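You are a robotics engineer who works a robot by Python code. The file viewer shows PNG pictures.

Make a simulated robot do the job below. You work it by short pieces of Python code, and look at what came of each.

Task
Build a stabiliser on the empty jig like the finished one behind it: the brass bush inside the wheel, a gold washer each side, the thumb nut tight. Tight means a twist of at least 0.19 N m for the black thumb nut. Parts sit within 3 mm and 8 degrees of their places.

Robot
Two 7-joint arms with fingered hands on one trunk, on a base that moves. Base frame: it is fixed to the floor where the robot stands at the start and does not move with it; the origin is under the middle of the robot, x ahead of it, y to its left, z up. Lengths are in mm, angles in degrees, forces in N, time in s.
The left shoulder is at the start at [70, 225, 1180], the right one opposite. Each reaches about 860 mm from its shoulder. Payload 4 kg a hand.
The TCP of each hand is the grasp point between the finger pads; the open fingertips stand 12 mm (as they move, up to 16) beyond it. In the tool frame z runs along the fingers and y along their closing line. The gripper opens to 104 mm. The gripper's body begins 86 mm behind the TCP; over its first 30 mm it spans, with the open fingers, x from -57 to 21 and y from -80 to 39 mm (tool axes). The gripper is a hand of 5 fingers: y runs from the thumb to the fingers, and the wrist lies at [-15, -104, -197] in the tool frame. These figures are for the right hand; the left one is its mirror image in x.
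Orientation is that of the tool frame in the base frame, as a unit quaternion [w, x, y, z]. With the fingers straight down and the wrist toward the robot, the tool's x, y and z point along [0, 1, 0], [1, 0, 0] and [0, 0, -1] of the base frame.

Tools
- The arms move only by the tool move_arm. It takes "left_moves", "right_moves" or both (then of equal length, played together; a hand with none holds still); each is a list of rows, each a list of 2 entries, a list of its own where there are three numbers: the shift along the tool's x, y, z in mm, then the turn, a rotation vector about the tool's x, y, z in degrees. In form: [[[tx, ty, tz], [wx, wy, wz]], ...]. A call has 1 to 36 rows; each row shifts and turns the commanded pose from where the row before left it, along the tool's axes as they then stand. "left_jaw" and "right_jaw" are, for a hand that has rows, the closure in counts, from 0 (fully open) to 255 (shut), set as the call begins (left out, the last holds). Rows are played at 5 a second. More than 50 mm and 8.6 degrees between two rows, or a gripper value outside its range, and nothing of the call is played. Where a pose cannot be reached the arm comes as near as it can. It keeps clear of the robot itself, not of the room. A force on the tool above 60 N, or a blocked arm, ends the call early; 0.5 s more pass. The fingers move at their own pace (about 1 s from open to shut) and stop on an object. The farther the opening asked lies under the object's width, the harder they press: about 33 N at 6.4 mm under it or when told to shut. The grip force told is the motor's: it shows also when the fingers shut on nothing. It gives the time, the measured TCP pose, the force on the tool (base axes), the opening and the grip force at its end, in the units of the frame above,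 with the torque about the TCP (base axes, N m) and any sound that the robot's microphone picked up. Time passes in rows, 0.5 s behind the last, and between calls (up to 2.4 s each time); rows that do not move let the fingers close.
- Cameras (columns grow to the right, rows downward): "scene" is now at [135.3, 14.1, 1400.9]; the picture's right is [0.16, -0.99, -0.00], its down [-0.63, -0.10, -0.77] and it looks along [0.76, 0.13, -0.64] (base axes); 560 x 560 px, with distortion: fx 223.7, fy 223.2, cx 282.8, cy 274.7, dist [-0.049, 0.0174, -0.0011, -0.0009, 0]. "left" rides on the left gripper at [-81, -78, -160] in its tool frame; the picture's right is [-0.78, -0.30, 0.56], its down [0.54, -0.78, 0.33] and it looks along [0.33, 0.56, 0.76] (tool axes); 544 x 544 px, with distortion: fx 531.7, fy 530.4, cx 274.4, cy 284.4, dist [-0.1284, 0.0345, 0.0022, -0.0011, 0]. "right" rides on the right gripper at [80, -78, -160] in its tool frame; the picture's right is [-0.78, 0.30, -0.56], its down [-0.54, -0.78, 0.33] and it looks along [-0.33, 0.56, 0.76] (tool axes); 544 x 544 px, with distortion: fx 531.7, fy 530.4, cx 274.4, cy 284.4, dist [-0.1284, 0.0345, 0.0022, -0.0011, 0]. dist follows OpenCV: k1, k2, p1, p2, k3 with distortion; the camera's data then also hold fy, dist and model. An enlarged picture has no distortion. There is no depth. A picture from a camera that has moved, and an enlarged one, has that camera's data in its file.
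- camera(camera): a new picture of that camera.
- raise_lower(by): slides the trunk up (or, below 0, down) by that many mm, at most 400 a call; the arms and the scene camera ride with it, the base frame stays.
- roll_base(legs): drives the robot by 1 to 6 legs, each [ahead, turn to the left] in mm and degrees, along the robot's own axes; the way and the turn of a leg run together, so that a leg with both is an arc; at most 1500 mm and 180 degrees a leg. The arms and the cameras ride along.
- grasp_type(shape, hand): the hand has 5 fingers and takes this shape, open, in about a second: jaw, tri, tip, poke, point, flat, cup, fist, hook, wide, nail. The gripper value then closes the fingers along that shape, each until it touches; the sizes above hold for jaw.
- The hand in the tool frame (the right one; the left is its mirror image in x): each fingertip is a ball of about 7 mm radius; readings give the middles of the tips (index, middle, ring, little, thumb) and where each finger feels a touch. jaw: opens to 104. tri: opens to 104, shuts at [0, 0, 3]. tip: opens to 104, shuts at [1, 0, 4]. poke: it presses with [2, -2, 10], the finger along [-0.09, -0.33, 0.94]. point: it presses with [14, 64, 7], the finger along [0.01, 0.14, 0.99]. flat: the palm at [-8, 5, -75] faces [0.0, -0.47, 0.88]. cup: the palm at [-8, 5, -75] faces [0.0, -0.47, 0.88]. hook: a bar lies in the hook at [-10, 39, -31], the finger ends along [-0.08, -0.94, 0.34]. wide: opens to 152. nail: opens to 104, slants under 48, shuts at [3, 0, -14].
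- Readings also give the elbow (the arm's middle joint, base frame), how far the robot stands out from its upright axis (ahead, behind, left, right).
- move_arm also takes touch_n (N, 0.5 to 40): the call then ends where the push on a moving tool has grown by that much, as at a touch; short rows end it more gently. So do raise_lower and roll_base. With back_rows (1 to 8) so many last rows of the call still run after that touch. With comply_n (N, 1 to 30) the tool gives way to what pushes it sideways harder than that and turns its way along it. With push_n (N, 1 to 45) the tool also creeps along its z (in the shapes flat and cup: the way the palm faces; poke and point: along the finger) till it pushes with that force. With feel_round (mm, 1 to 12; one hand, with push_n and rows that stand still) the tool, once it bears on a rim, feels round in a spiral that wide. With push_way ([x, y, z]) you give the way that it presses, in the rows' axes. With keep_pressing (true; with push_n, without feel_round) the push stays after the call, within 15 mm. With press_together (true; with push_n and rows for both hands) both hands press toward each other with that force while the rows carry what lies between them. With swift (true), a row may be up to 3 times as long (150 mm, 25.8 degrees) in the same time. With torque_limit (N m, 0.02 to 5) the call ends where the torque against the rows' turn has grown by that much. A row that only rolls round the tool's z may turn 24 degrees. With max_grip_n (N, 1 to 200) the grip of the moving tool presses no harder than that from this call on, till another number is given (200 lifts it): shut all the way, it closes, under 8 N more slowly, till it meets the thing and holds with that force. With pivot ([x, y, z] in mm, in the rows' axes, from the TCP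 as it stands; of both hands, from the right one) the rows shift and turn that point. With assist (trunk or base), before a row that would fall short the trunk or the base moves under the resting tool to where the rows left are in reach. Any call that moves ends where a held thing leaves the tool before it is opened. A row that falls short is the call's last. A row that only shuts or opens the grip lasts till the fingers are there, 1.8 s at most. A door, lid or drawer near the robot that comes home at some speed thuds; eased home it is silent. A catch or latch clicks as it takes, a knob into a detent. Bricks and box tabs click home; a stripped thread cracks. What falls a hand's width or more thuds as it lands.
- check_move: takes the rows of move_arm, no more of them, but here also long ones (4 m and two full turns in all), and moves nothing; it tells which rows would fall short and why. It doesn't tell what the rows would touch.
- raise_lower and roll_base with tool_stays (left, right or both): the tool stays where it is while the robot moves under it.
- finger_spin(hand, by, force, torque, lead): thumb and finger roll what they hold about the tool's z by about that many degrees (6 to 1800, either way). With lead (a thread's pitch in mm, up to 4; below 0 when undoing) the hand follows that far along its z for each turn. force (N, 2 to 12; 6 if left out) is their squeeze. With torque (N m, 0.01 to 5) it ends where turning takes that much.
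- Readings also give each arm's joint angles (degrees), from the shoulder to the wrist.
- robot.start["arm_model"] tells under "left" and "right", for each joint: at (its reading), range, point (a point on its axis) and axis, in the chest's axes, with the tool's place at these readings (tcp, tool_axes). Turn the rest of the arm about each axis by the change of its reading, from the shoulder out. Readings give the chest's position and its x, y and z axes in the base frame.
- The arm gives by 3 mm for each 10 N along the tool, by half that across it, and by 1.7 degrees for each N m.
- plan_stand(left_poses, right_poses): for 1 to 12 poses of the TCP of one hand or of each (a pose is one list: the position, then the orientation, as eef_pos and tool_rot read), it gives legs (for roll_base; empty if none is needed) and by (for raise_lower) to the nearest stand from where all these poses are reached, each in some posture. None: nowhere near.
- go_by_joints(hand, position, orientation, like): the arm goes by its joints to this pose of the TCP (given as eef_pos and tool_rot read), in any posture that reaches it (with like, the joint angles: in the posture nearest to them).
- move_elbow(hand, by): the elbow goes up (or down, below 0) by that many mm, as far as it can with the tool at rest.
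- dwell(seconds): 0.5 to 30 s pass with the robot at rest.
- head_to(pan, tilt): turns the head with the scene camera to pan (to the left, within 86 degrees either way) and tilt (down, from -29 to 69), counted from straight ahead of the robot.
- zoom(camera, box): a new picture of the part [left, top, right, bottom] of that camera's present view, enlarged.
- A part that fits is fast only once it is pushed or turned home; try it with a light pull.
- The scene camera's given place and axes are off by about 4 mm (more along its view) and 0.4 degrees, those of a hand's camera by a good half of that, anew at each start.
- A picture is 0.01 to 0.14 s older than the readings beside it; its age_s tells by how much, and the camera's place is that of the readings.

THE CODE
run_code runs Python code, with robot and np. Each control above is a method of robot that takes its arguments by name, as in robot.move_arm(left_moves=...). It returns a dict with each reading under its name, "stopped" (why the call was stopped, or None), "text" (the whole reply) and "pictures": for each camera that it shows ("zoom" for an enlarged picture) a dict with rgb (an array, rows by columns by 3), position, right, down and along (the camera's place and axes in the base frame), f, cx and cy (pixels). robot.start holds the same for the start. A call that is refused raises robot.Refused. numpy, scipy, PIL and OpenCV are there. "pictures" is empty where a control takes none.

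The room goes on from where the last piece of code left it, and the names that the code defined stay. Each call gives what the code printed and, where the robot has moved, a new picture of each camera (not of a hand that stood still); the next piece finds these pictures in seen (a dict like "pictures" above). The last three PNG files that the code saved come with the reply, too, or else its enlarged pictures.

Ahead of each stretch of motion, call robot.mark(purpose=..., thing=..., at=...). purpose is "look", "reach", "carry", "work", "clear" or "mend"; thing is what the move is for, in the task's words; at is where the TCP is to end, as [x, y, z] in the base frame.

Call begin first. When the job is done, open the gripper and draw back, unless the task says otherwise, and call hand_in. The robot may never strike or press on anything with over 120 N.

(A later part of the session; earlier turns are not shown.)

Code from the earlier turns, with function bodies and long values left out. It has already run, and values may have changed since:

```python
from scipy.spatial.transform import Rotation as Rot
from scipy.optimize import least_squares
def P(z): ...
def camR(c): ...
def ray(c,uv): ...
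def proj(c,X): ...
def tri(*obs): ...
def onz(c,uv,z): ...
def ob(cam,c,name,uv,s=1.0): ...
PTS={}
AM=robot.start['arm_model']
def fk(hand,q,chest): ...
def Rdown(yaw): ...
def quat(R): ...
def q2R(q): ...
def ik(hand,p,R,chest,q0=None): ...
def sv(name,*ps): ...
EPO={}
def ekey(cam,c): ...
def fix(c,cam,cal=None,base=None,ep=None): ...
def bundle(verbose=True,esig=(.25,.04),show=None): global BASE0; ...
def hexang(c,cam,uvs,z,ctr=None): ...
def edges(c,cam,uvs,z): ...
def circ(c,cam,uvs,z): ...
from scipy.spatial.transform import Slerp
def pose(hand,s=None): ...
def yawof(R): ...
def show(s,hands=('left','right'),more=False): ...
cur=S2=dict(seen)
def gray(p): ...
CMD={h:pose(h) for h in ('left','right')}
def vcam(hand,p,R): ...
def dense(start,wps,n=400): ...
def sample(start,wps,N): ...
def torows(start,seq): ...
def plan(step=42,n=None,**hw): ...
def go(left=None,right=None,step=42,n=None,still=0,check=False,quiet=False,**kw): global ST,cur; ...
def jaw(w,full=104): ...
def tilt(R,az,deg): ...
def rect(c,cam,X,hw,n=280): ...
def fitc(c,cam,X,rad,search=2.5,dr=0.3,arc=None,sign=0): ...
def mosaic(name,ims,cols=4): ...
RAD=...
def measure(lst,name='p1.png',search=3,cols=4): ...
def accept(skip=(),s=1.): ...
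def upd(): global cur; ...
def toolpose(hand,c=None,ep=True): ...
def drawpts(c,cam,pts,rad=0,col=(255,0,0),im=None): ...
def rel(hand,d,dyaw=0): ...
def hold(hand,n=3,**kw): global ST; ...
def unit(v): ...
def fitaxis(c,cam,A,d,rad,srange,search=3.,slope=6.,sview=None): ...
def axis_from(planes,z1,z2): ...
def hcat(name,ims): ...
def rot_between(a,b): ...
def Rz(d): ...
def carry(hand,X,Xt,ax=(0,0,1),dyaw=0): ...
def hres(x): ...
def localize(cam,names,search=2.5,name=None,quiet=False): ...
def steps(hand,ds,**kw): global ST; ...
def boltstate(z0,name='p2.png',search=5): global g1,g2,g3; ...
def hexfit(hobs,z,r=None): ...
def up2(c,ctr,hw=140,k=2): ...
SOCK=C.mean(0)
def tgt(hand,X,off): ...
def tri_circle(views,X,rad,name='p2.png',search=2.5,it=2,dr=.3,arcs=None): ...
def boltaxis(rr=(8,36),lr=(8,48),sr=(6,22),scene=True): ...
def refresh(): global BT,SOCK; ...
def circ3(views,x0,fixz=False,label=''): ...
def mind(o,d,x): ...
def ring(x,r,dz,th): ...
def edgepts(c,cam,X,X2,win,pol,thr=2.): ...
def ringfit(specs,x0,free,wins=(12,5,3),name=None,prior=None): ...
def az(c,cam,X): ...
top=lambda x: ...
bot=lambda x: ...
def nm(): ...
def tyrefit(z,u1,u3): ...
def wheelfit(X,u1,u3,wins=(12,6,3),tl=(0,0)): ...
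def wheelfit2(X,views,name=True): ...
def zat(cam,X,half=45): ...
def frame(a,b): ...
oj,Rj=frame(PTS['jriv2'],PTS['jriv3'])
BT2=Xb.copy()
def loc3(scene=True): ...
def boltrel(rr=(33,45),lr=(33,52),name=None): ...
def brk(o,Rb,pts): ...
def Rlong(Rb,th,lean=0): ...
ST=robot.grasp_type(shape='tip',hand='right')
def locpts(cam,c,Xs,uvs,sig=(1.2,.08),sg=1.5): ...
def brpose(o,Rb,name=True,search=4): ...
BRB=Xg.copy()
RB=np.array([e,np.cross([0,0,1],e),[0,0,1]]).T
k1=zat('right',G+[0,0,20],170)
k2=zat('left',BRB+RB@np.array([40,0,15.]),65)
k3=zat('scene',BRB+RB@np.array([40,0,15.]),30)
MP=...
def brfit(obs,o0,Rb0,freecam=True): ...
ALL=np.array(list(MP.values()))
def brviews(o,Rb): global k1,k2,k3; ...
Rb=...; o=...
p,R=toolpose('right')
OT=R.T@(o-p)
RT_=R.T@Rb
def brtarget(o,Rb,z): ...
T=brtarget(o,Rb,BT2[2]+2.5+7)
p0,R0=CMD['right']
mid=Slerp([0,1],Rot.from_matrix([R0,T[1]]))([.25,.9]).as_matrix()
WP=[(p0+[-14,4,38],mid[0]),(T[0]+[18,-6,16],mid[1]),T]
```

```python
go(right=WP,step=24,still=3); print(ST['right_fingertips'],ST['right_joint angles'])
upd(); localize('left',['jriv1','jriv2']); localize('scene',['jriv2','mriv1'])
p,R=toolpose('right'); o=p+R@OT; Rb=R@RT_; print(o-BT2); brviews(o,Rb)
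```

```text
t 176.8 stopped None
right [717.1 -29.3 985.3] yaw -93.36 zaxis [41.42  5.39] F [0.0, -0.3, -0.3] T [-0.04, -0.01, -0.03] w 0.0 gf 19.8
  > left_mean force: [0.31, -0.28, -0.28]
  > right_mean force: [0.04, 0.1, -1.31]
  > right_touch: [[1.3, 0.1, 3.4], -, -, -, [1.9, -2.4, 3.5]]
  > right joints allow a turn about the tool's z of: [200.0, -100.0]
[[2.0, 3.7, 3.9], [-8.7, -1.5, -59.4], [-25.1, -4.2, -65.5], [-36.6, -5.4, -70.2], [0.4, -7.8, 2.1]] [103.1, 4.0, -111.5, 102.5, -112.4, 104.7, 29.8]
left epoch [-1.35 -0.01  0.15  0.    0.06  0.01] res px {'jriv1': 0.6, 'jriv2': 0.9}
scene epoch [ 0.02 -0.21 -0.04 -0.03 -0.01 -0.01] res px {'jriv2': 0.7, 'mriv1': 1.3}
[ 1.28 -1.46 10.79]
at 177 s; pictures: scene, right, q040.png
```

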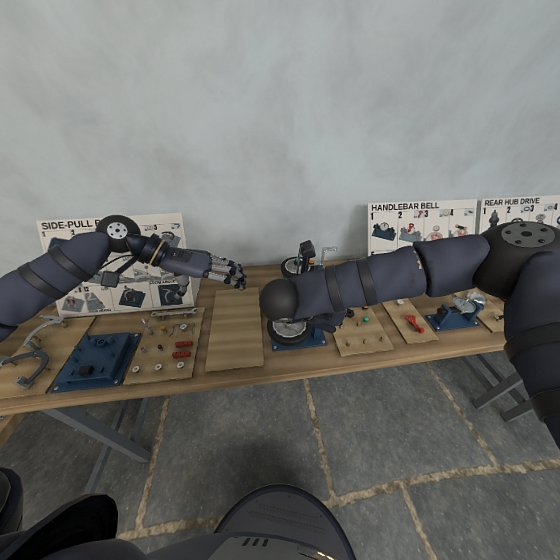

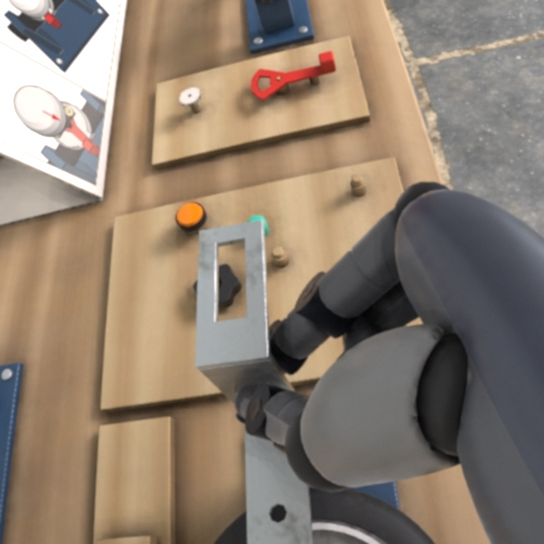

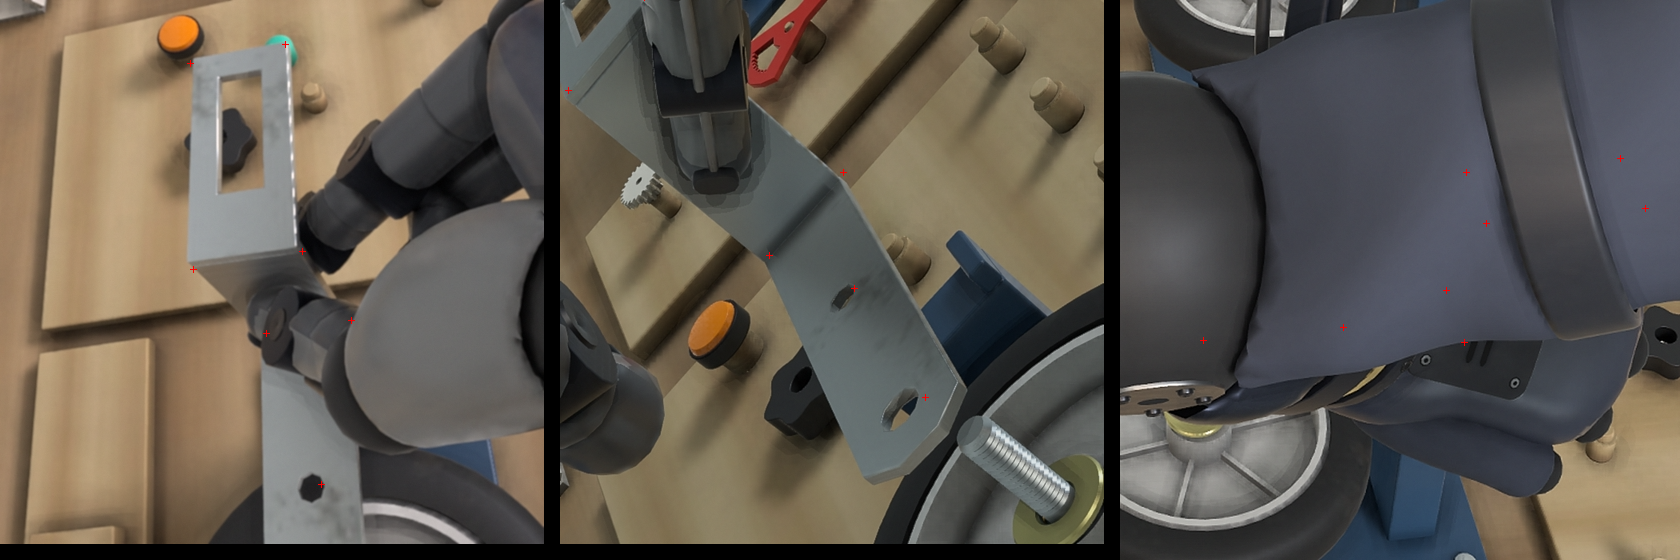

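```python
PTS['peg5']=np.array([719.55,-205.3,871.8]); RAD['peg5']=3.45
localize('right',['mriv2','peg2','peg5'],search=3,name=nm())
def holeobs(cam,o,Rb,n,search=3):
    X=o+Rb@np.array(MP[n]); c=zat(cam,X,45); Y,rr,im=fitc(c,cam,X,4.5 if n=='b' else 3.25,search,dr=.15); return (c,cam,n,proj(fix(c,cam),Y),1.5),im
o,Rb=brfit([(k1,'right','ef',(194,59),1.5),(k1,'right','en',(289,42),2),(k1,'right','uf',(187,261),2),(k1,'right','un',(297,247),2),(k1,'right','s',(311,488),1),(k2,'left','s',(283,298),1),(k2,'left','b',(340,410),1),(k2,'left','ff',(207,258),2),(k2,'left','fn',(281,180),2)],o,Rb)
H=[holeobs('left',o,Rb,'b',1.5),holeobs('left',o,Rb,'s',1.5),holeobs('right',o,Rb,'s',1.5)]; mosaic(nm(),[h[1] for h in H],3)
o,Rb=brfit([h[0] for h in H]+[(k1,'right','ef',(194,59),1.5),(k1,'right','en',(289,42),2),(k1,'right','uf',(187,261),2),(k1,'right','un',(297,247),2),(k2,'left','ff',(207,258),2),(k2,'left','fn',(281,180),2)],o,Rb)
c=zat('left',BT2,45); Y,rr,im=fitc(c,'left',BT2,3.2,1.5,dr=.1); print('bolt top seen',Y-BT2,'hole-bolt',o-Y)
```

```text
right epoch [ 0.03  0.94 -0.88  0.03 -0.01  0.02] res px {'mriv2': 0.6, 'peg2': 11.7, 'peg5': 19.1}
hole [697.55  59.79 960.23] yaw -75.17 pitch -1.99 roll -0.21 sd [0.37 0.65 0.47 0.22 0.39 0.19] cam [-0.09  0.62  0.45] res [ 0.8  0.2 -0.   0.4  0.2  0.2 -0.5  0.3 -0.3 -0.3 -0.3 -0.6  0.2  0.  -0.3  1.5  0.  -0.7]
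hole [697.53  59.65 960.35] yaw -74.97 pitch -2.09 roll -0.05 sd [0.33 0.59 0.42 0.2  0.33 0.18] cam [-0.24  0.52  0.42] res [-0.1  0.5  0.5 -1.5 -0.2 -0.1  0.6  0.3 -0.2  0.4  0.4 -0.  -0.4 -0.  -0.7  1.8 -0.4 -0.4]
bolt top seen [ 0.12 -0.1   0.  ] hole-bolt [ 4.48  1.97 14.32]
at 177 s; pictures: q041.png, q042.png
```

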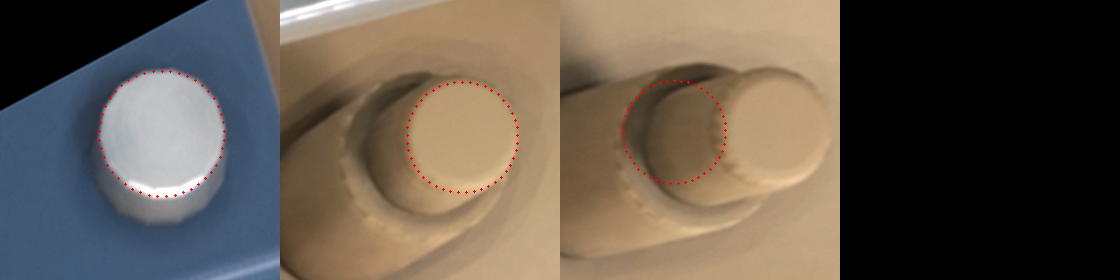

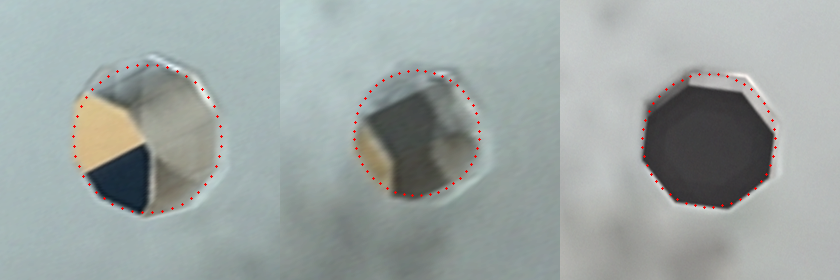

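```python
BT2=Y.copy()
T=brtarget(o,Rb,BT2[2]+5.0); go(right=[T],n=4,still=2); print(ST['right_fingertips'])
upd(); localize('left',['jriv1','jriv2']); localize('right',['mriv2','peg2'],search=3,name=nm())
o=BT2+[0,0,5]; Rb=Rj.copy(); brviews(o,Rb)
```

```text
t 178.5 stopped None
right [714.4 -30.6 978.9] yaw -91.46 zaxis [41.77  5.35] F [-0.9, -0.6, -1.1] T [-0.04, 0.0, 0.02] w 0.0 gf 20.0
  > left_mean force: [0.12, 0.21, -0.3]
  > right_mean force: [-0.14, -0.04, -1.09]
  > right_touch: [[5.7, -0.8, 2.7], -, -, -, [9.7, -1.6, 1.4]]
  > right joints allow a turn about the tool's z of: [210.0, -90.0]
[[2.3, 2.3, 3.0], [-8.7, -1.5, -59.4], [-25.1, -4.2, -65.5], [-36.6, -5.4, -70.2], [11.7, -4.4, 1.3]]
left epoch [-1.32 -0.    0.14  0.    0.06  0.01] res px {'jriv1': 0.7, 'jriv2': 0.9}
right epoch [-1.16 -0.03  0.07  0.    0.03  0.34] res px {'mriv2': 4.0, 'peg2': 3.2}
at 178 s; pictures: scene, right, q043.png, q044.png
```

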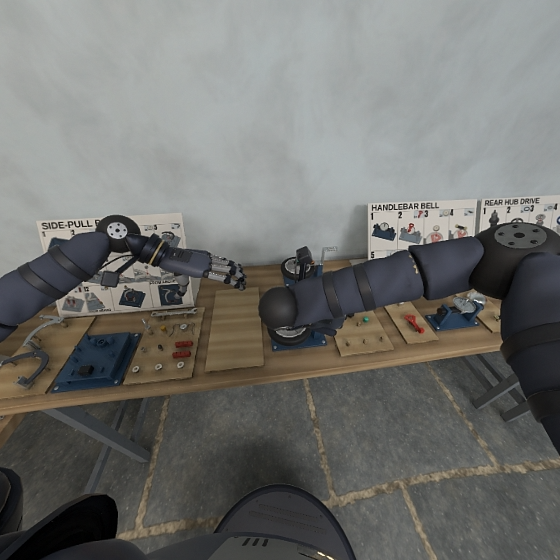

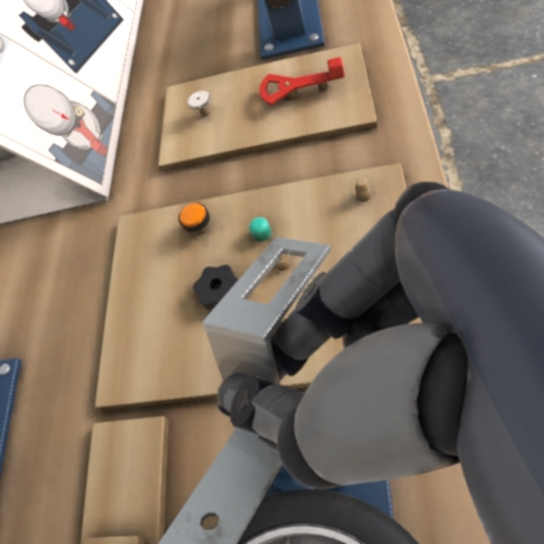

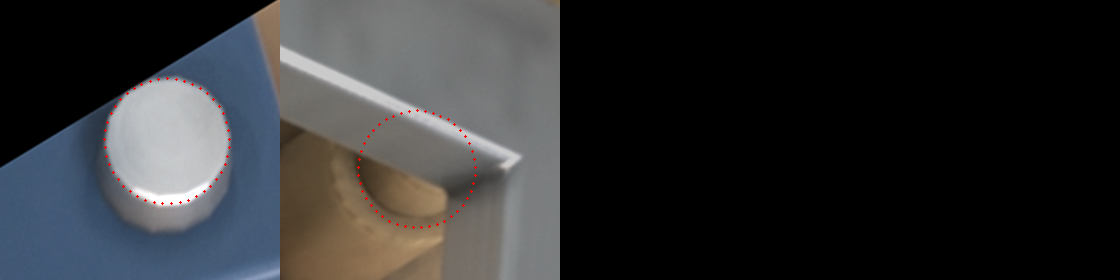

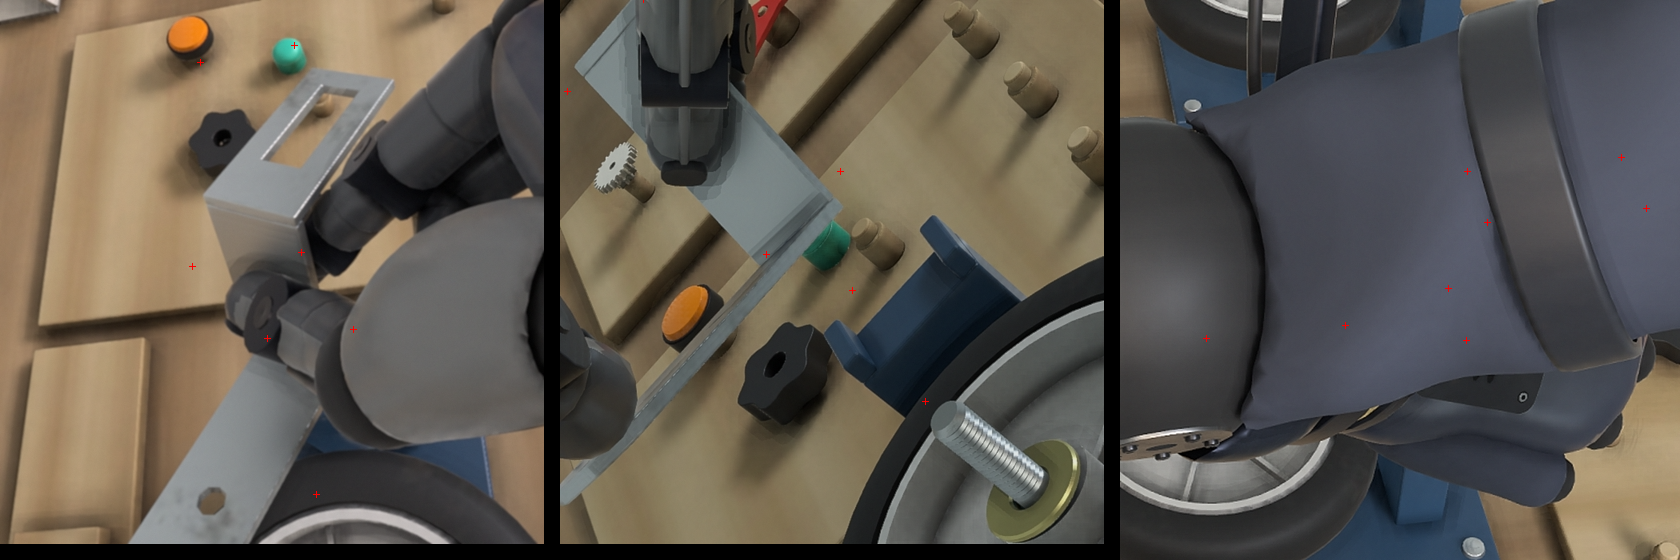

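```python
localize('right',['mriv2','nut'],search=3)
Rb0=Rot.from_rotvec([0,0,np.radians(-45)]).as_matrix()@Rj; p,R=toolpose('right'); o0=p-Rb0@np.array([88,0,27.])
o,Rb=brfit([(k1,'right','ef',(311,68),1.5),(k1,'right','en',(394,79),2),(k1,'right','uf',(206,199),2),(k1,'right','un',(297,220),2),(k1,'right','s',(211,501),1),(k2,'left','uf',(18,65),2),(k2,'left','ff',(198,260),2),(k2,'left','fn',(280,205),2)],o0,Rb0)
tips=p+np.array(ST['right_fingertips'])@R.T
print('tips in bracket',(tips[[0,4]]-o)@Rb); print('bracket axes in tool',R.T@Rb)
brviews(o,Rb); print(ST['t'],robot.camera(camera='right')['text'])
```

```text
right epoch [-0.28  1.23 -0.36  0.05  0.03 -0.  ] res px {'mriv2': 0.8, 'nut': 0.8}
hole [732.24  63.83 984.4 ] yaw -99.88 pitch -21.25 roll -4.43 sd [0.63 0.66 0.85 0.51 0.46 0.34] cam [ 1.17 -0.52  0.05] res [ 0.3 -0.8 -0.1  0.8 -0.6 -1.1  0.2  0.8  0.6 -0.  -1.  -1.4  2.2  3.  -1.8 -0.6]
tips in bracket [[91.99  0.09 28.01]
 [83.14  3.96 34.56]]
bracket axes in tool [[-0.24  0.64  0.73]
 [ 0.97  0.13  0.21]
 [ 0.04  0.76 -0.65]]
178.5 taken
at 178 s; pictures: q045.png
```

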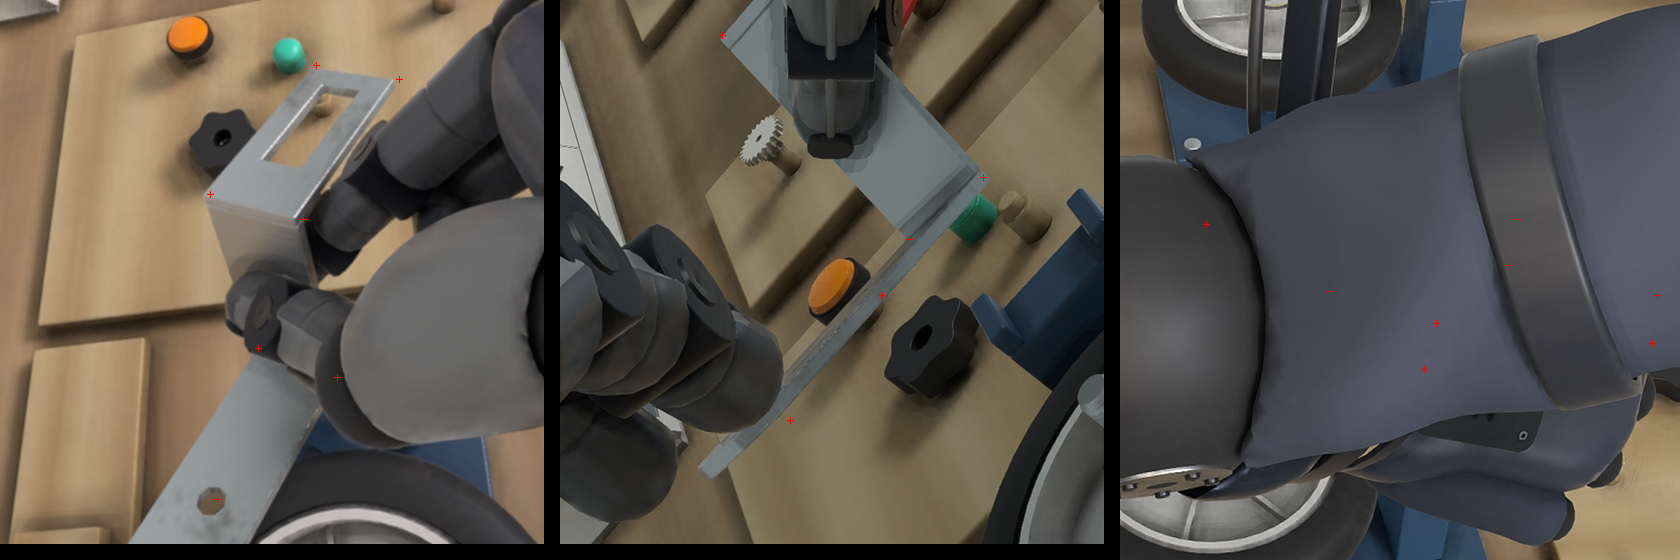

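```python
OT=R.T@(o-p); RT_=R.T@Rb
T=brtarget(o,Rb,BT2[2]+11); print(T[0],yawof(T[1]),T[1][:,2])
go(right=[T],check=True)
go(right=[T],n=8,still=3); print(ST['right_fingertips'],ST['right_joint angles'])
upd(); localize('left',['jriv1','jriv2']); localize('right',['mriv2','nut'],search=3,name=nm())
p,R=toolpose('right'); o=p+R@OT; Rb=R@RT_; print(o-BT2); brviews(o,Rb)
```

```text
[713.73 -30.09 985.33] -66.06632570957449 [ 0.74  0.17 -0.65]
6 rows every row is in reach
right fingertips at the last pose, as now bent (base frame): [[719.0, -32.0, 986.0], [666.0, -43.0, 1018.0], [650.0, -50.0, 1010.0], [640.0, -54.0, 1003.0], [720.0, -22.0, 993.0]]
t 180.8 stopped None
right [714.6 -30.8 985.4] yaw -66.07 zaxis [42.44  9.71] F [0.0, 0.6, -1.9] T [-0.02, 0.04, 0.01] w 0.0 gf 20.1
  > left_mean force: [0.13, -0.15, -0.24]
  > right_mean force: [-0.17, 0.36, -1.02]
  > right_touch: [[8.8, 3.7, -13.9], [-11.1, 25.1, -21.6], -, -, [10.9, 0.4, -8.2]]
  > right joints allow a turn about the tool's z of: [250.0, -50.0]
[[3.0, -3.7, 0.4], [-8.7, -1.5, -59.4], [-25.1, -4.2, -65.5], [-36.6, -5.4, -70.2], [16.9, 2.8, -1.9]] [109.7, 0.5, -126.3, 114.4, -129.6, 102.1, 16.0]
left epoch [-1.32  0.    0.13  0.    0.06  0.  ] res px {'jriv1': 0.6, 'jriv2': 0.7}
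right epoch [ 0.43  0.67 -3.26  0.05  0.01  0.01] res px {'mriv2': 5.9, 'nut': 6.0}
[-2.17 -1.19 12.4 ]
at 181 s; pictures: scene, right, q046.png, q047.png
```

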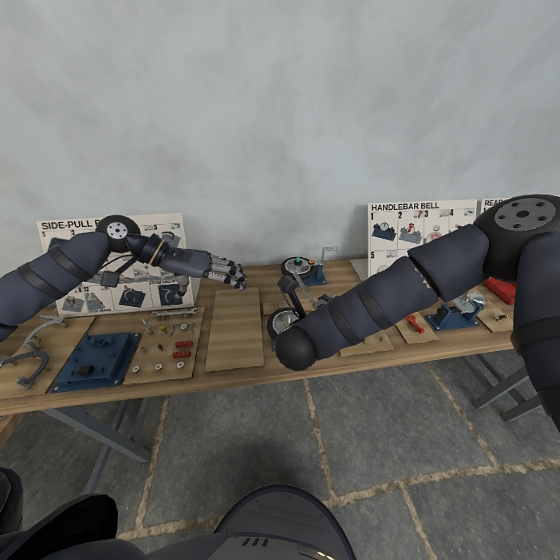

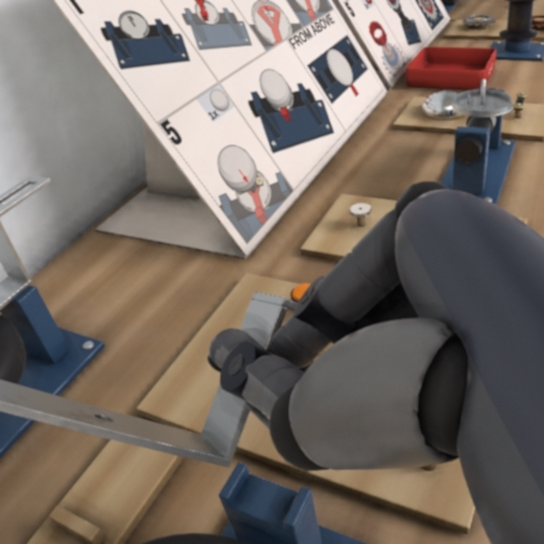

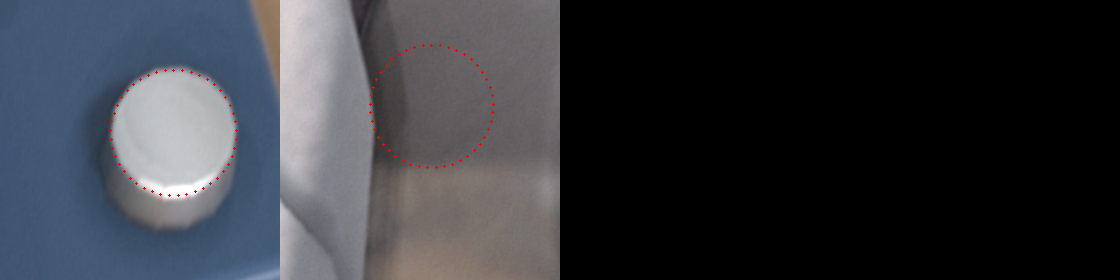

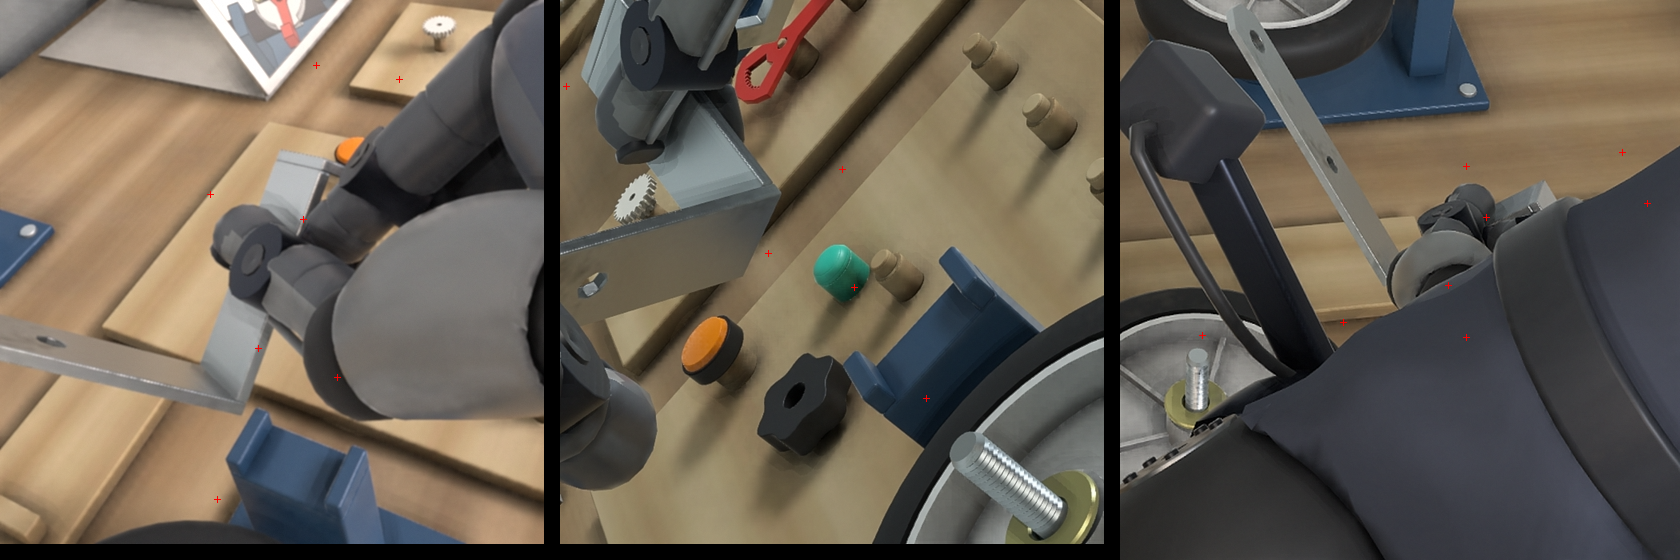

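```python
localize('right',['mriv2'],search=4); localize('scene',['mriv2','jriv2'])
MP['su']=(48.15,0,-2.5); MP['fno']=(90,-11.8,-2.5); MP['ffo']=(90,11.8,-2.5)
p,R=toolpose('right')
ob_=[(k1,'right','uf',(280,151),2),(k1,'right','un',(330,160),2),(k1,'right','ff',(203,365),2),(k1,'right','s',(51,341),1.5),(k3,'scene','b',(137,42),1),(k3,'scene','s',(211,164),1),(k2,'left','su',(33,285),2),(k2,'left','ffo',(220,190),3),(k2,'left','fno',(184,275),3)]
Rb0=R@Rot.from_rotvec([0,0,np.radians(55)]).as_matrix()@RT_; o0=p-Rb0@np.array([88,0,30.])
o,Rb=brfit(ob_,o0,Rb0)
tips=p+np.array(ST['right_fingertips'])@R.T
print('tips in bracket',(tips[[0,4,1]]-o)@Rb); print('touch in bracket',(p+np.array([[8.8,3.7,-13.9],[-11.1,25.1,-21.6],[10.9,0.4,-8.2]])@R.T-o)@Rb); print('bracket axes in tool',R.T@Rb); print(brk(o,Rb,np.array(list(MP.values()))).round())
ALL=np.array(list(MP.values()))
sv(nm(),*[drawpts(k,cam,brk(o,Rb,ALL)) for k,cam in((k1,'right'),(k2,'left'),(k3,'scene'))])
T=brtarget(o,Rb,BT2[2]+11); print(T[0],T[1],'wrist',T[0]+T[1]@np.array([-15,-104,-197.]),'cam',T[0]+T[1]@np.array([80,-78,-160.]))
print(ik('right',T[0],T[1],np.array([178,0,1180.]),ST['right_joint angles']))
```

```text
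right epoch [-0.92  0.87 -0.3   0.05  0.07  0.01] res px {'mriv2': 1.1}
scene epoch [ 0.09 -0.09  0.11 -0.01 -0.    0.  ] res px {'mriv2': 0.6, 'jriv2': 0.7}
hole [ 762.02   48.58 1029.4 ] yaw -131.98 pitch -35.92 roll -22.36 sd [0.66 0.25 0.55 0.59 0.63 0.75] cam [ 1.25 -0.09 -1.44] res [  7.6  -3.7  -2.5   3.8   2.6  -2.7  -4.1   1.3   1.2  -0.7   0.5  -0.   -0.4   6.8 -12.1  21.5  13.  -27.2]
tips in bracket [[ 95.78   6.56  21.6 ]
 [ 83.81   8.83  31.21]
 [114.89 -40.46  55.38]]
touch in bracket [[ 93.33  -0.44  37.02]
 [117.82   5.7   53.62]
 [ 89.94   2.22  31.62]]
bracket axes in tool [[-0.97  0.02  0.23]
 [ 0.2   0.59  0.78]
 [-0.12  0.8  -0.58]]
[[ 696.  -80.  984.]
 [ 677.  -71.  993.]
 [ 725.  -48. 1014.]
 [ 705.  -39. 1023.]
 [ 725.   -9.  974.]
 [ 705.    1.  983.]
 [ 736.   20. 1001.]
 [ 762.   49. 1029.]
 [ 736.   21.  999.]
 [ 703.    1.  979.]
 [ 723.   -8.  970.]]
[727.87 -35.63 980.4 ] [[-0.26  0.63  0.73]
 [ 0.94 -0.02  0.35]
 [ 0.23  0.78 -0.58]] wrist [ 522.21 -117.17 1010.49] cam [ 540.54  -15.67 1031.31]
(array([ 117.41,   -2.87, -147.  ,  123.41, -164.  ,   93.87,  -14.37]), np.float64(43.01394879606799), array([ 547.57, -197.57, 1316.69]))
at 181 s; pictures: q048.png
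```

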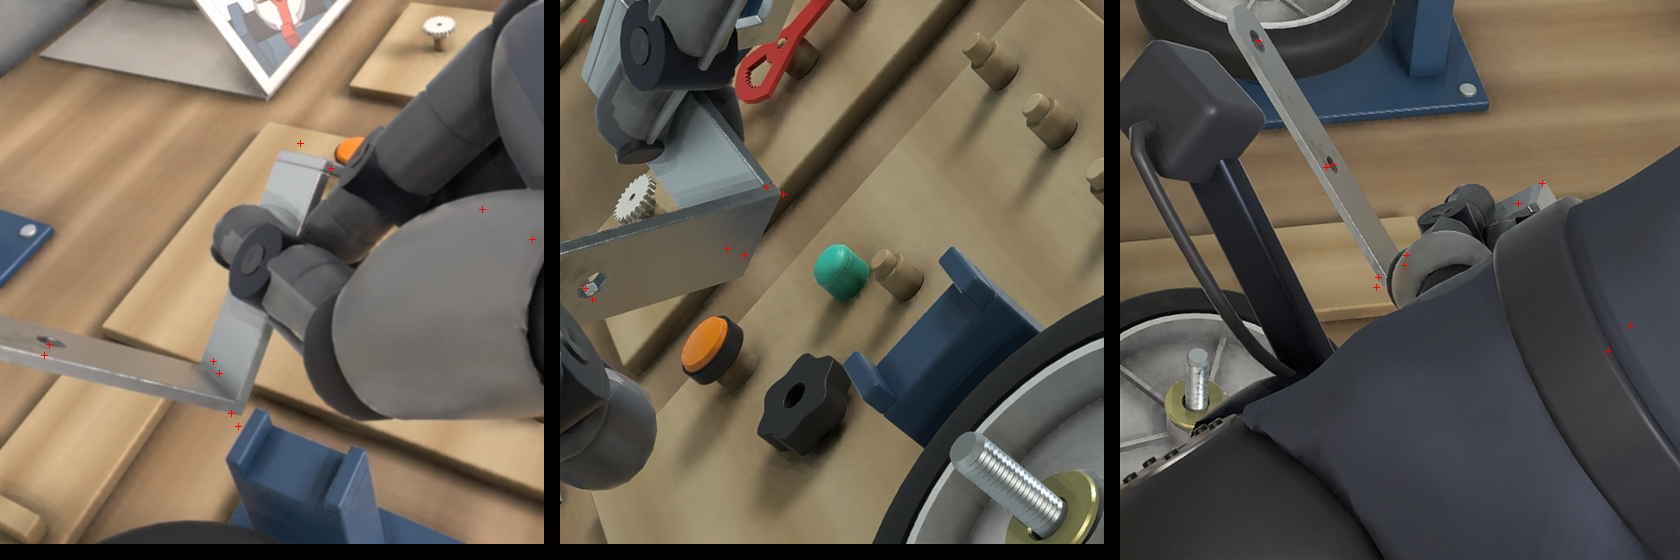

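```python
ob_=ob_[:7]+[(k2,'left','fno',(220,190),3),(k2,'left','ffo',(184,275),3),(k1,'right','fn',(240,402),3)]
o,Rb=brfit(ob_,o,Rb)
print('tips in bracket',(tips[[0,4,1]]-o)@Rb); print('touch in bracket',(p+np.array([[8.8,3.7,-13.9],[-11.1,25.1,-21.6],[10.9,0.4,-8.2]])@R.T-o)@Rb); print('bracket axes in tool',R.T@Rb)
sv(nm(),*[drawpts(k,cam,brk(o,Rb,ALL)) for k,cam in((k1,'right'),(k2,'left'),(k3,'scene'))])
OT=R.T@(o-p); RT_=R.T@Rb
T=brtarget(o,Rb,BT2[2]+11); print(T[0],T[1],'wrist',T[0]+T[1]@np.array([-15,-104,-197.]),'cam',T[0]+T[1]@np.array([80,-78,-160.]))
print('turn needed',np.degrees(Rot.from_matrix(T[1]@R.T).as_rotvec()))
for ch in ([178,0,1180.],[178,0,1100.],[178,0,1020.],[100,0,1100.]):
    for q0 in (ST['right_joint angles'],[60,30,-60,110,-100,60,-60],[50,20,-40,110,20,-70,150],[50,20,-40,110,20,-70,-150]):
        q,er,el=ik('right',T[0],T[1],np.array(ch),q0); print(ch,q.round(),round(er,1),el.round())
go(right=[T],check=True)
```

```text
hole [ 754.74   48.38 1035.38] yaw -126.34 pitch -42.15 roll -25.41 sd [0.7  0.25 0.57 0.57 0.65 0.62] cam [-0.13  0.27 -0.43] res [ 1.5 -1.2 -1.1 -1.3 -1.1  1.   0.9  1.1  0.2 -0.7  0.3  0.6 -0.1 -0.4  0.5  1.  -0.2 -0.  -1.   0.3]
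tips in bracket [[ 95.02  -0.7   23.54]
 [ 82.81   1.24  32.92]
 [106.36 -55.19  48.44]]
touch in bracket [[ 90.8  -10.07  37.23]
 [114.74 -10.25  55.67]
 [ 88.1   -6.04  32.3 ]]
bracket axes in tool [[-0.98  0.1   0.19]
 [ 0.21  0.41  0.89]
 [ 0.01  0.91 -0.42]]
[719.91 -37.07 982.45] [[-0.19  0.46  0.87]
 [ 0.96 -0.09  0.26]
 [ 0.19  0.89 -0.42]] wrist [504.03 -92.76 970.52] cam [530.05   5.91 996.18]
turn needed [-46.51 -26.73  36.37]
[178, 0, 1180.0] [ 110.   -7. -147.  120. -164.  112.  -14.] 39.3 [ 561. -174. 1274.]
[178, 0, 1180.0] [ 110.   -7. -147.  120. -164.  112.  -14.] 39.3 [ 561. -174. 1274.]
[178, 0, 1180.0] [ 13.  22. -47. 120. -60. -46.  84.] 0.0 [ 330. -334.  879.]
[178, 0, 1180.0] [ 114.  -14. -147.  122.   30. -112. -172.] 71.2 [ 544. -133. 1293.]
[178, 0, 1100.0] [ 124.   -5. -147.  128. -164.  107.  -12.] 23.0 [ 529. -185. 1269.]
[178, 0, 1100.0] [ 124.   -5. -147.  128. -164.  107.  -12.] 23.0 [ 529. -185. 1269.]
[178, 0, 1100.0] [ 21.  21. -46. 128. -44. -55.  68.] 0.0 [ 375. -328.  813.]
[178, 0, 1100.0] [ 132.  -17. -147.  129.   34. -104. -172.] 51.8 [ 492. -116. 1295.]
[178, 0, 1020.0] [ 139.   -2. -147.  133. -164.   96.  -11.] 10.0 [ 475. -204. 1259.]
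[178, 0, 1020.0] [ 139.   -2. -147.  133. -164.   96.  -11.] 10.0 [ 475. -204. 1259.]
[178, 0, 1020.0] [ 33.  18. -44. 133. -30. -66.  57.] 0.0 [ 434. -312.  761.]
[178, 0, 1020.0] [ 149.  -18. -147.  133.   35.  -92. -172.] 38.8 [ 424. -115. 1277.]
[100, 0, 1100.0] [ 122.   -2. -147.  114. -164.   93.  -17.] 34.1 [ 457. -202. 1262.]
[100, 0, 1100.0] [ 122.   -2. -147.  114. -164.   93.  -17.] 34.1 [ 457. -202. 1262.]
[100, 0, 1100.0] [ 32.  21. -47. 114. -40. -50.  75.] 0.0 [ 348. -329.  842.]
[100, 0, 1100.0] [ 121.   -5. -147.  115.   20.  -99. -172.] 81.4 [ 459. -183. 1254.]
11 rows right hand would fall short: row 8, 9, 10 (row 8: joint 3, 5 at its end (1 is at the shoulder); short by 2.0 mm and 6.0 degrees; another posture of the arm reaches the last pose; with assist the robot looks for a place from which the rows are in reach)
right fingertips at the last pose, as now bent (base frame): [[719.0, -35.0, 980.0], [670.0, -61.0, 1005.0], [666.0, -79.0, 1003.0], [664.0, -92.0, 1000.0], [717.0, -23.0, 990.0]]
at 181 s; pictures: scene, q049.png
```

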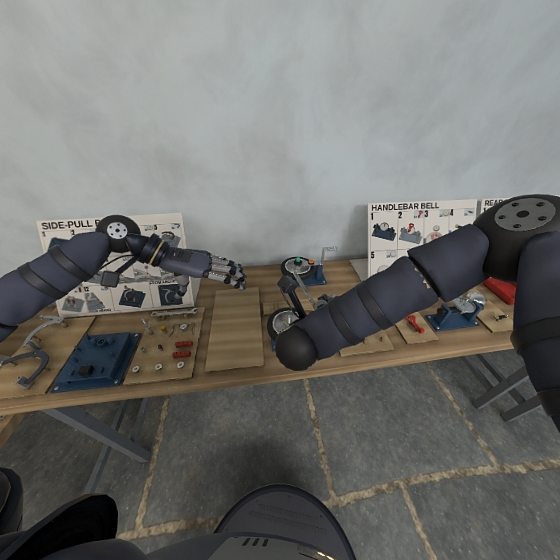

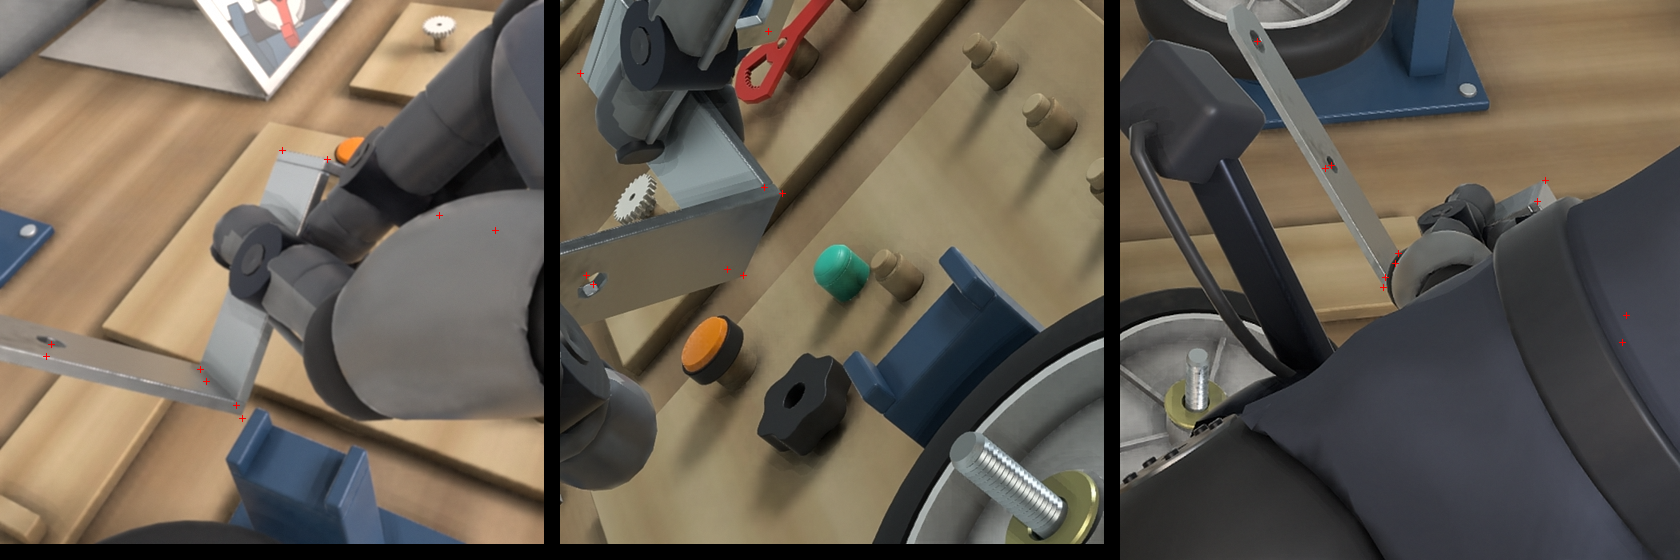

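```python
rg=np.array(AM['right']['range']); qn=np.array(ST['right_joint angles']); print(ST['chest position'],ST['robot x, y, heading'])
def ikb(p,R,b,q0,mar=4):
    """b = base x, y, heading, chest z"""
    Q=Rz(-b[2]); pl=Q@(p-[b[0],b[1],0]); Rl=Q@R; ch=np.array([0,0,b[3]])
    def res(q):
        pp,RR,_=fk('right',q,ch); return np.concatenate([pp-pl,np.degrees(Rot.from_matrix(RR@Rl.T).as_rotvec())*3,.002*(q-q0)])
    s=least_squares(res,np.clip(q0,rg[:,0]+mar+.1,rg[:,1]-mar-.1),bounds=(rg[:,0]+mar,rg[:,1]-mar),max_nfev=60)
    return s.x,np.linalg.norm(s.fun[:6]),np.degrees(Rot.from_matrix(Rz(b[2])@fk('right',s.x,ch)[1]@R.T).as_rotvec())
def target(z,roll=0,pitch=0,yaw=0):
    Rb=Rj@Rot.from_euler('zyx',[yaw,pitch,roll],degrees=True).as_matrix(); R=Rb@RT_.T
    return np.array([BT2[0],BT2[1],z])-R@OT,R
ZS=SOCK[2]+34
for b in ([178,0,0,1180],[178,0,0,1050],[178,0,0,950],[178,0,25,1180],[178,0,25,1050],[178,0,45,1050],[120,0,0,950],[178,100,0,1050],[178,200,0,1050],[178,200,0,1180],[178,0,0,1300],[100,200,0,1100]):
    out=[]
    for z in (ZS+34,ZS):
        q,er,dv=ikb(*target(z),b,qn); out.append((q.round().tolist(),round(er,1),(Rj.T@dv).round().tolist()))
    print(b,out)
```

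```text
[178.1, -0.2, 1177.8] [177.7, 3.0, -0.1]
[178, 0, 0, 1180] [([110.0, -6.0, -143.0, 120.0, -160.0, 111.0, -17.0], np.float64(51.2), [-8.0, 2.0, -13.0]), ([105.0, -7.0, -143.0, 116.0, -160.0, 111.0, -18.0], np.float64(59.4), [-10.0, 3.0, -15.0])]
[178, 0, 0, 1050] [([133.0, -2.0, -143.0, 131.0, -160.0, 101.0, -15.0], np.float64(24.2), [-3.0, 1.0, -7.0]), ([127.0, -3.0, -143.0, 128.0, -160.0, 105.0, -15.0], np.float64(30.5), [-4.0, 1.0, -8.0])]
[178, 0, 0, 950] [([151.0, 5.0, -143.0, 133.0, -160.0, 84.0, -17.0], np.float64(9.3), [-1.0, 0.0, -3.0]), ([145.0, 2.0, -143.0, 133.0, -160.0, 90.0, -16.0], np.float64(14.0), [-2.0, 1.0, -4.0])]
[178, 0, 25, 1180] [([115.0, 33.0, -143.0, 140.0, -160.0, 111.0, -30.0], np.float64(83.2), [-23.0, 3.0, -11.0]), ([109.0, 31.0, -143.0, 136.0, -160.0, 111.0, -27.0], np.float64(90.6), [-25.0, 3.0, -13.0])]
[178, 0, 25, 1050] [([130.0, 34.0, -143.0, 140.0, -160.0, 111.0, -35.0], np.float64(65.8), [-10.0, 1.0, -11.0]), ([126.0, 34.0, -143.0, 140.0, -160.0, 111.0, -34.0], np.float64(68.3), [-13.0, 2.0, -11.0])]
[178, 0, 45, 1050] [([139.0, 71.0, -143.0, 140.0, -160.0, 111.0, -65.0], np.float64(135.3), [-20.0, 1.0, -17.0]), ([133.0, 70.0, -143.0, 140.0, -160.0, 111.0, -60.0], np.float64(136.2), [-24.0, 2.0, -17.0])]
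[120, 0, 0, 950] [([146.0, 6.0, -143.0, 122.0, -160.0, 77.0, -22.0], np.float64(18.4), [-3.0, 1.0, -5.0]), ([141.0, 4.0, -143.0, 122.0, -160.0, 82.0, -21.0], np.float64(23.5), [-3.0, 1.0, -6.0])]
[178, 100, 0, 1050] [([135.0, 15.0, -143.0, 137.0, -160.0, 98.0, -24.0], np.float64(58.4), [-9.0, 3.0, -15.0]), ([128.0, 12.0, -143.0, 136.0, -160.0, 103.0, -22.0], np.float64(64.7), [-9.0, 3.0, -17.0])]
[178, 200, 0, 1050] [([6.0, 20.0, 6.0, 136.0, -160.0, 39.0, -162.0], np.float64(0.0), [-0.0, 0.0, 0.0]), ([0.0, 19.0, 6.0, 134.0, -160.0, 32.0, -165.0], np.float64(0.0), [-0.0, 0.0, 0.0])]
[178, 200, 0, 1180] [([115.0, 24.0, -143.0, 131.0, -160.0, 106.0, -28.0], np.float64(118.4), [-19.0, 6.0, -31.0]), ([108.0, 21.0, -143.0, 127.0, -160.0, 109.0, -25.0], np.float64(124.5), [-19.0, 6.0, -33.0])]
[178, 0, 0, 1300] [([92.0, -8.0, -143.0, 105.0, -160.0, 111.0, -20.0], np.float64(80.6), [-14.0, 4.0, -20.0]), ([87.0, -8.0, -143.0, 99.0, -160.0, 110.0, -20.0], np.float64(89.0), [-16.0, 5.0, -22.0])]
[100, 200, 0, 1100] [([11.0, 18.0, 1.0, 118.0, -160.0, 26.0, -167.0], np.float64(0.0), [-0.0, 0.0, 0.0]), ([127.0, 44.0, -140.0, 119.0, -160.0, 60.0, -57.0], np.float64(107.1), [-31.0, 5.0, -14.0])]
at 181 s; pictures: none, as the robot has not moved
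```

```python
upd(); sv(nm(),cur['scene'],cur['left'],cur['right'])
print(ST['text'])
```

```text
t: 180.8
left_eef_pos: [664.0, 242.3, 1022.5]
left_tool_rot: [0.113, 0.989, 0.069, 0.066]
left_force: [-0.3, 0.9, 0.7]
left_mean force: [0.13, -0.15, -0.24]
left_ft_torque: [-0.03, -0.02, 0.0]
left_grip_width: 151.7
left_grip_force: 0.1
left_shape: wide
left_fingertips: [[-5.2, 82.5, -15.3], [11.5, 82.4, -12.9], [27.4, 82.9, -16.7], [44.8, 76.3, -35.5], [-0.5, -84.4, -14.4]]
left_joint angles: [57.1, 68.9, -47.3, 105.2, 117.9, -67.3, -56.0]
left_elbow: [365.5, 527.9, 1117.5]
right_eef_pos: [714.6, -30.8, 985.4]
right_tool_rot: [0.014, 0.878, 0.232, 0.418]
right_force: [0.0, 0.6, -1.9]
right_mean force: [-0.17, 0.36, -1.02]
right_ft_torque: [-0.02, 0.04, 0.01]
right_grip_width: 0.0
right_grip_force: 20.1
right_shape: tip
right_fingertips: [[3.0, -3.7, 0.4], [-8.7, -1.5, -59.4], [-25.1, -4.2, -65.5], [-36.6, -5.4, -70.2], [16.9, 2.8, -1.9]]
right_touch: [[8.8, 3.7, -13.9], [-11.1, 25.1, -21.6], -, -, [10.9, 0.4, -8.2]]
right_joint angles: [109.7, 0.5, -126.3, 114.4, -129.6, 102.1, 16.0]
right_elbow: [560.1, -214.9, 1279.4]
right joints allow a turn about the tool's z of: [250.0, -50.0]
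trunk travel left (down, up): [-673.0, 267.0]
robot x, y, heading: [177.7, 3.0, -0.1]
stands out: [557.0, 270.0, 603.0, 308.0]
chest position: [178.1, -0.2, 1177.8]
chest axes: [[1.0, -0.0034, -0.0003], [0.0034, 1.0, -0.0002], [0.0003, 0.0002, 1.0]]
head pan, tilt: [9.4, 39.7]
at 181 s; pictures: q050.png
```

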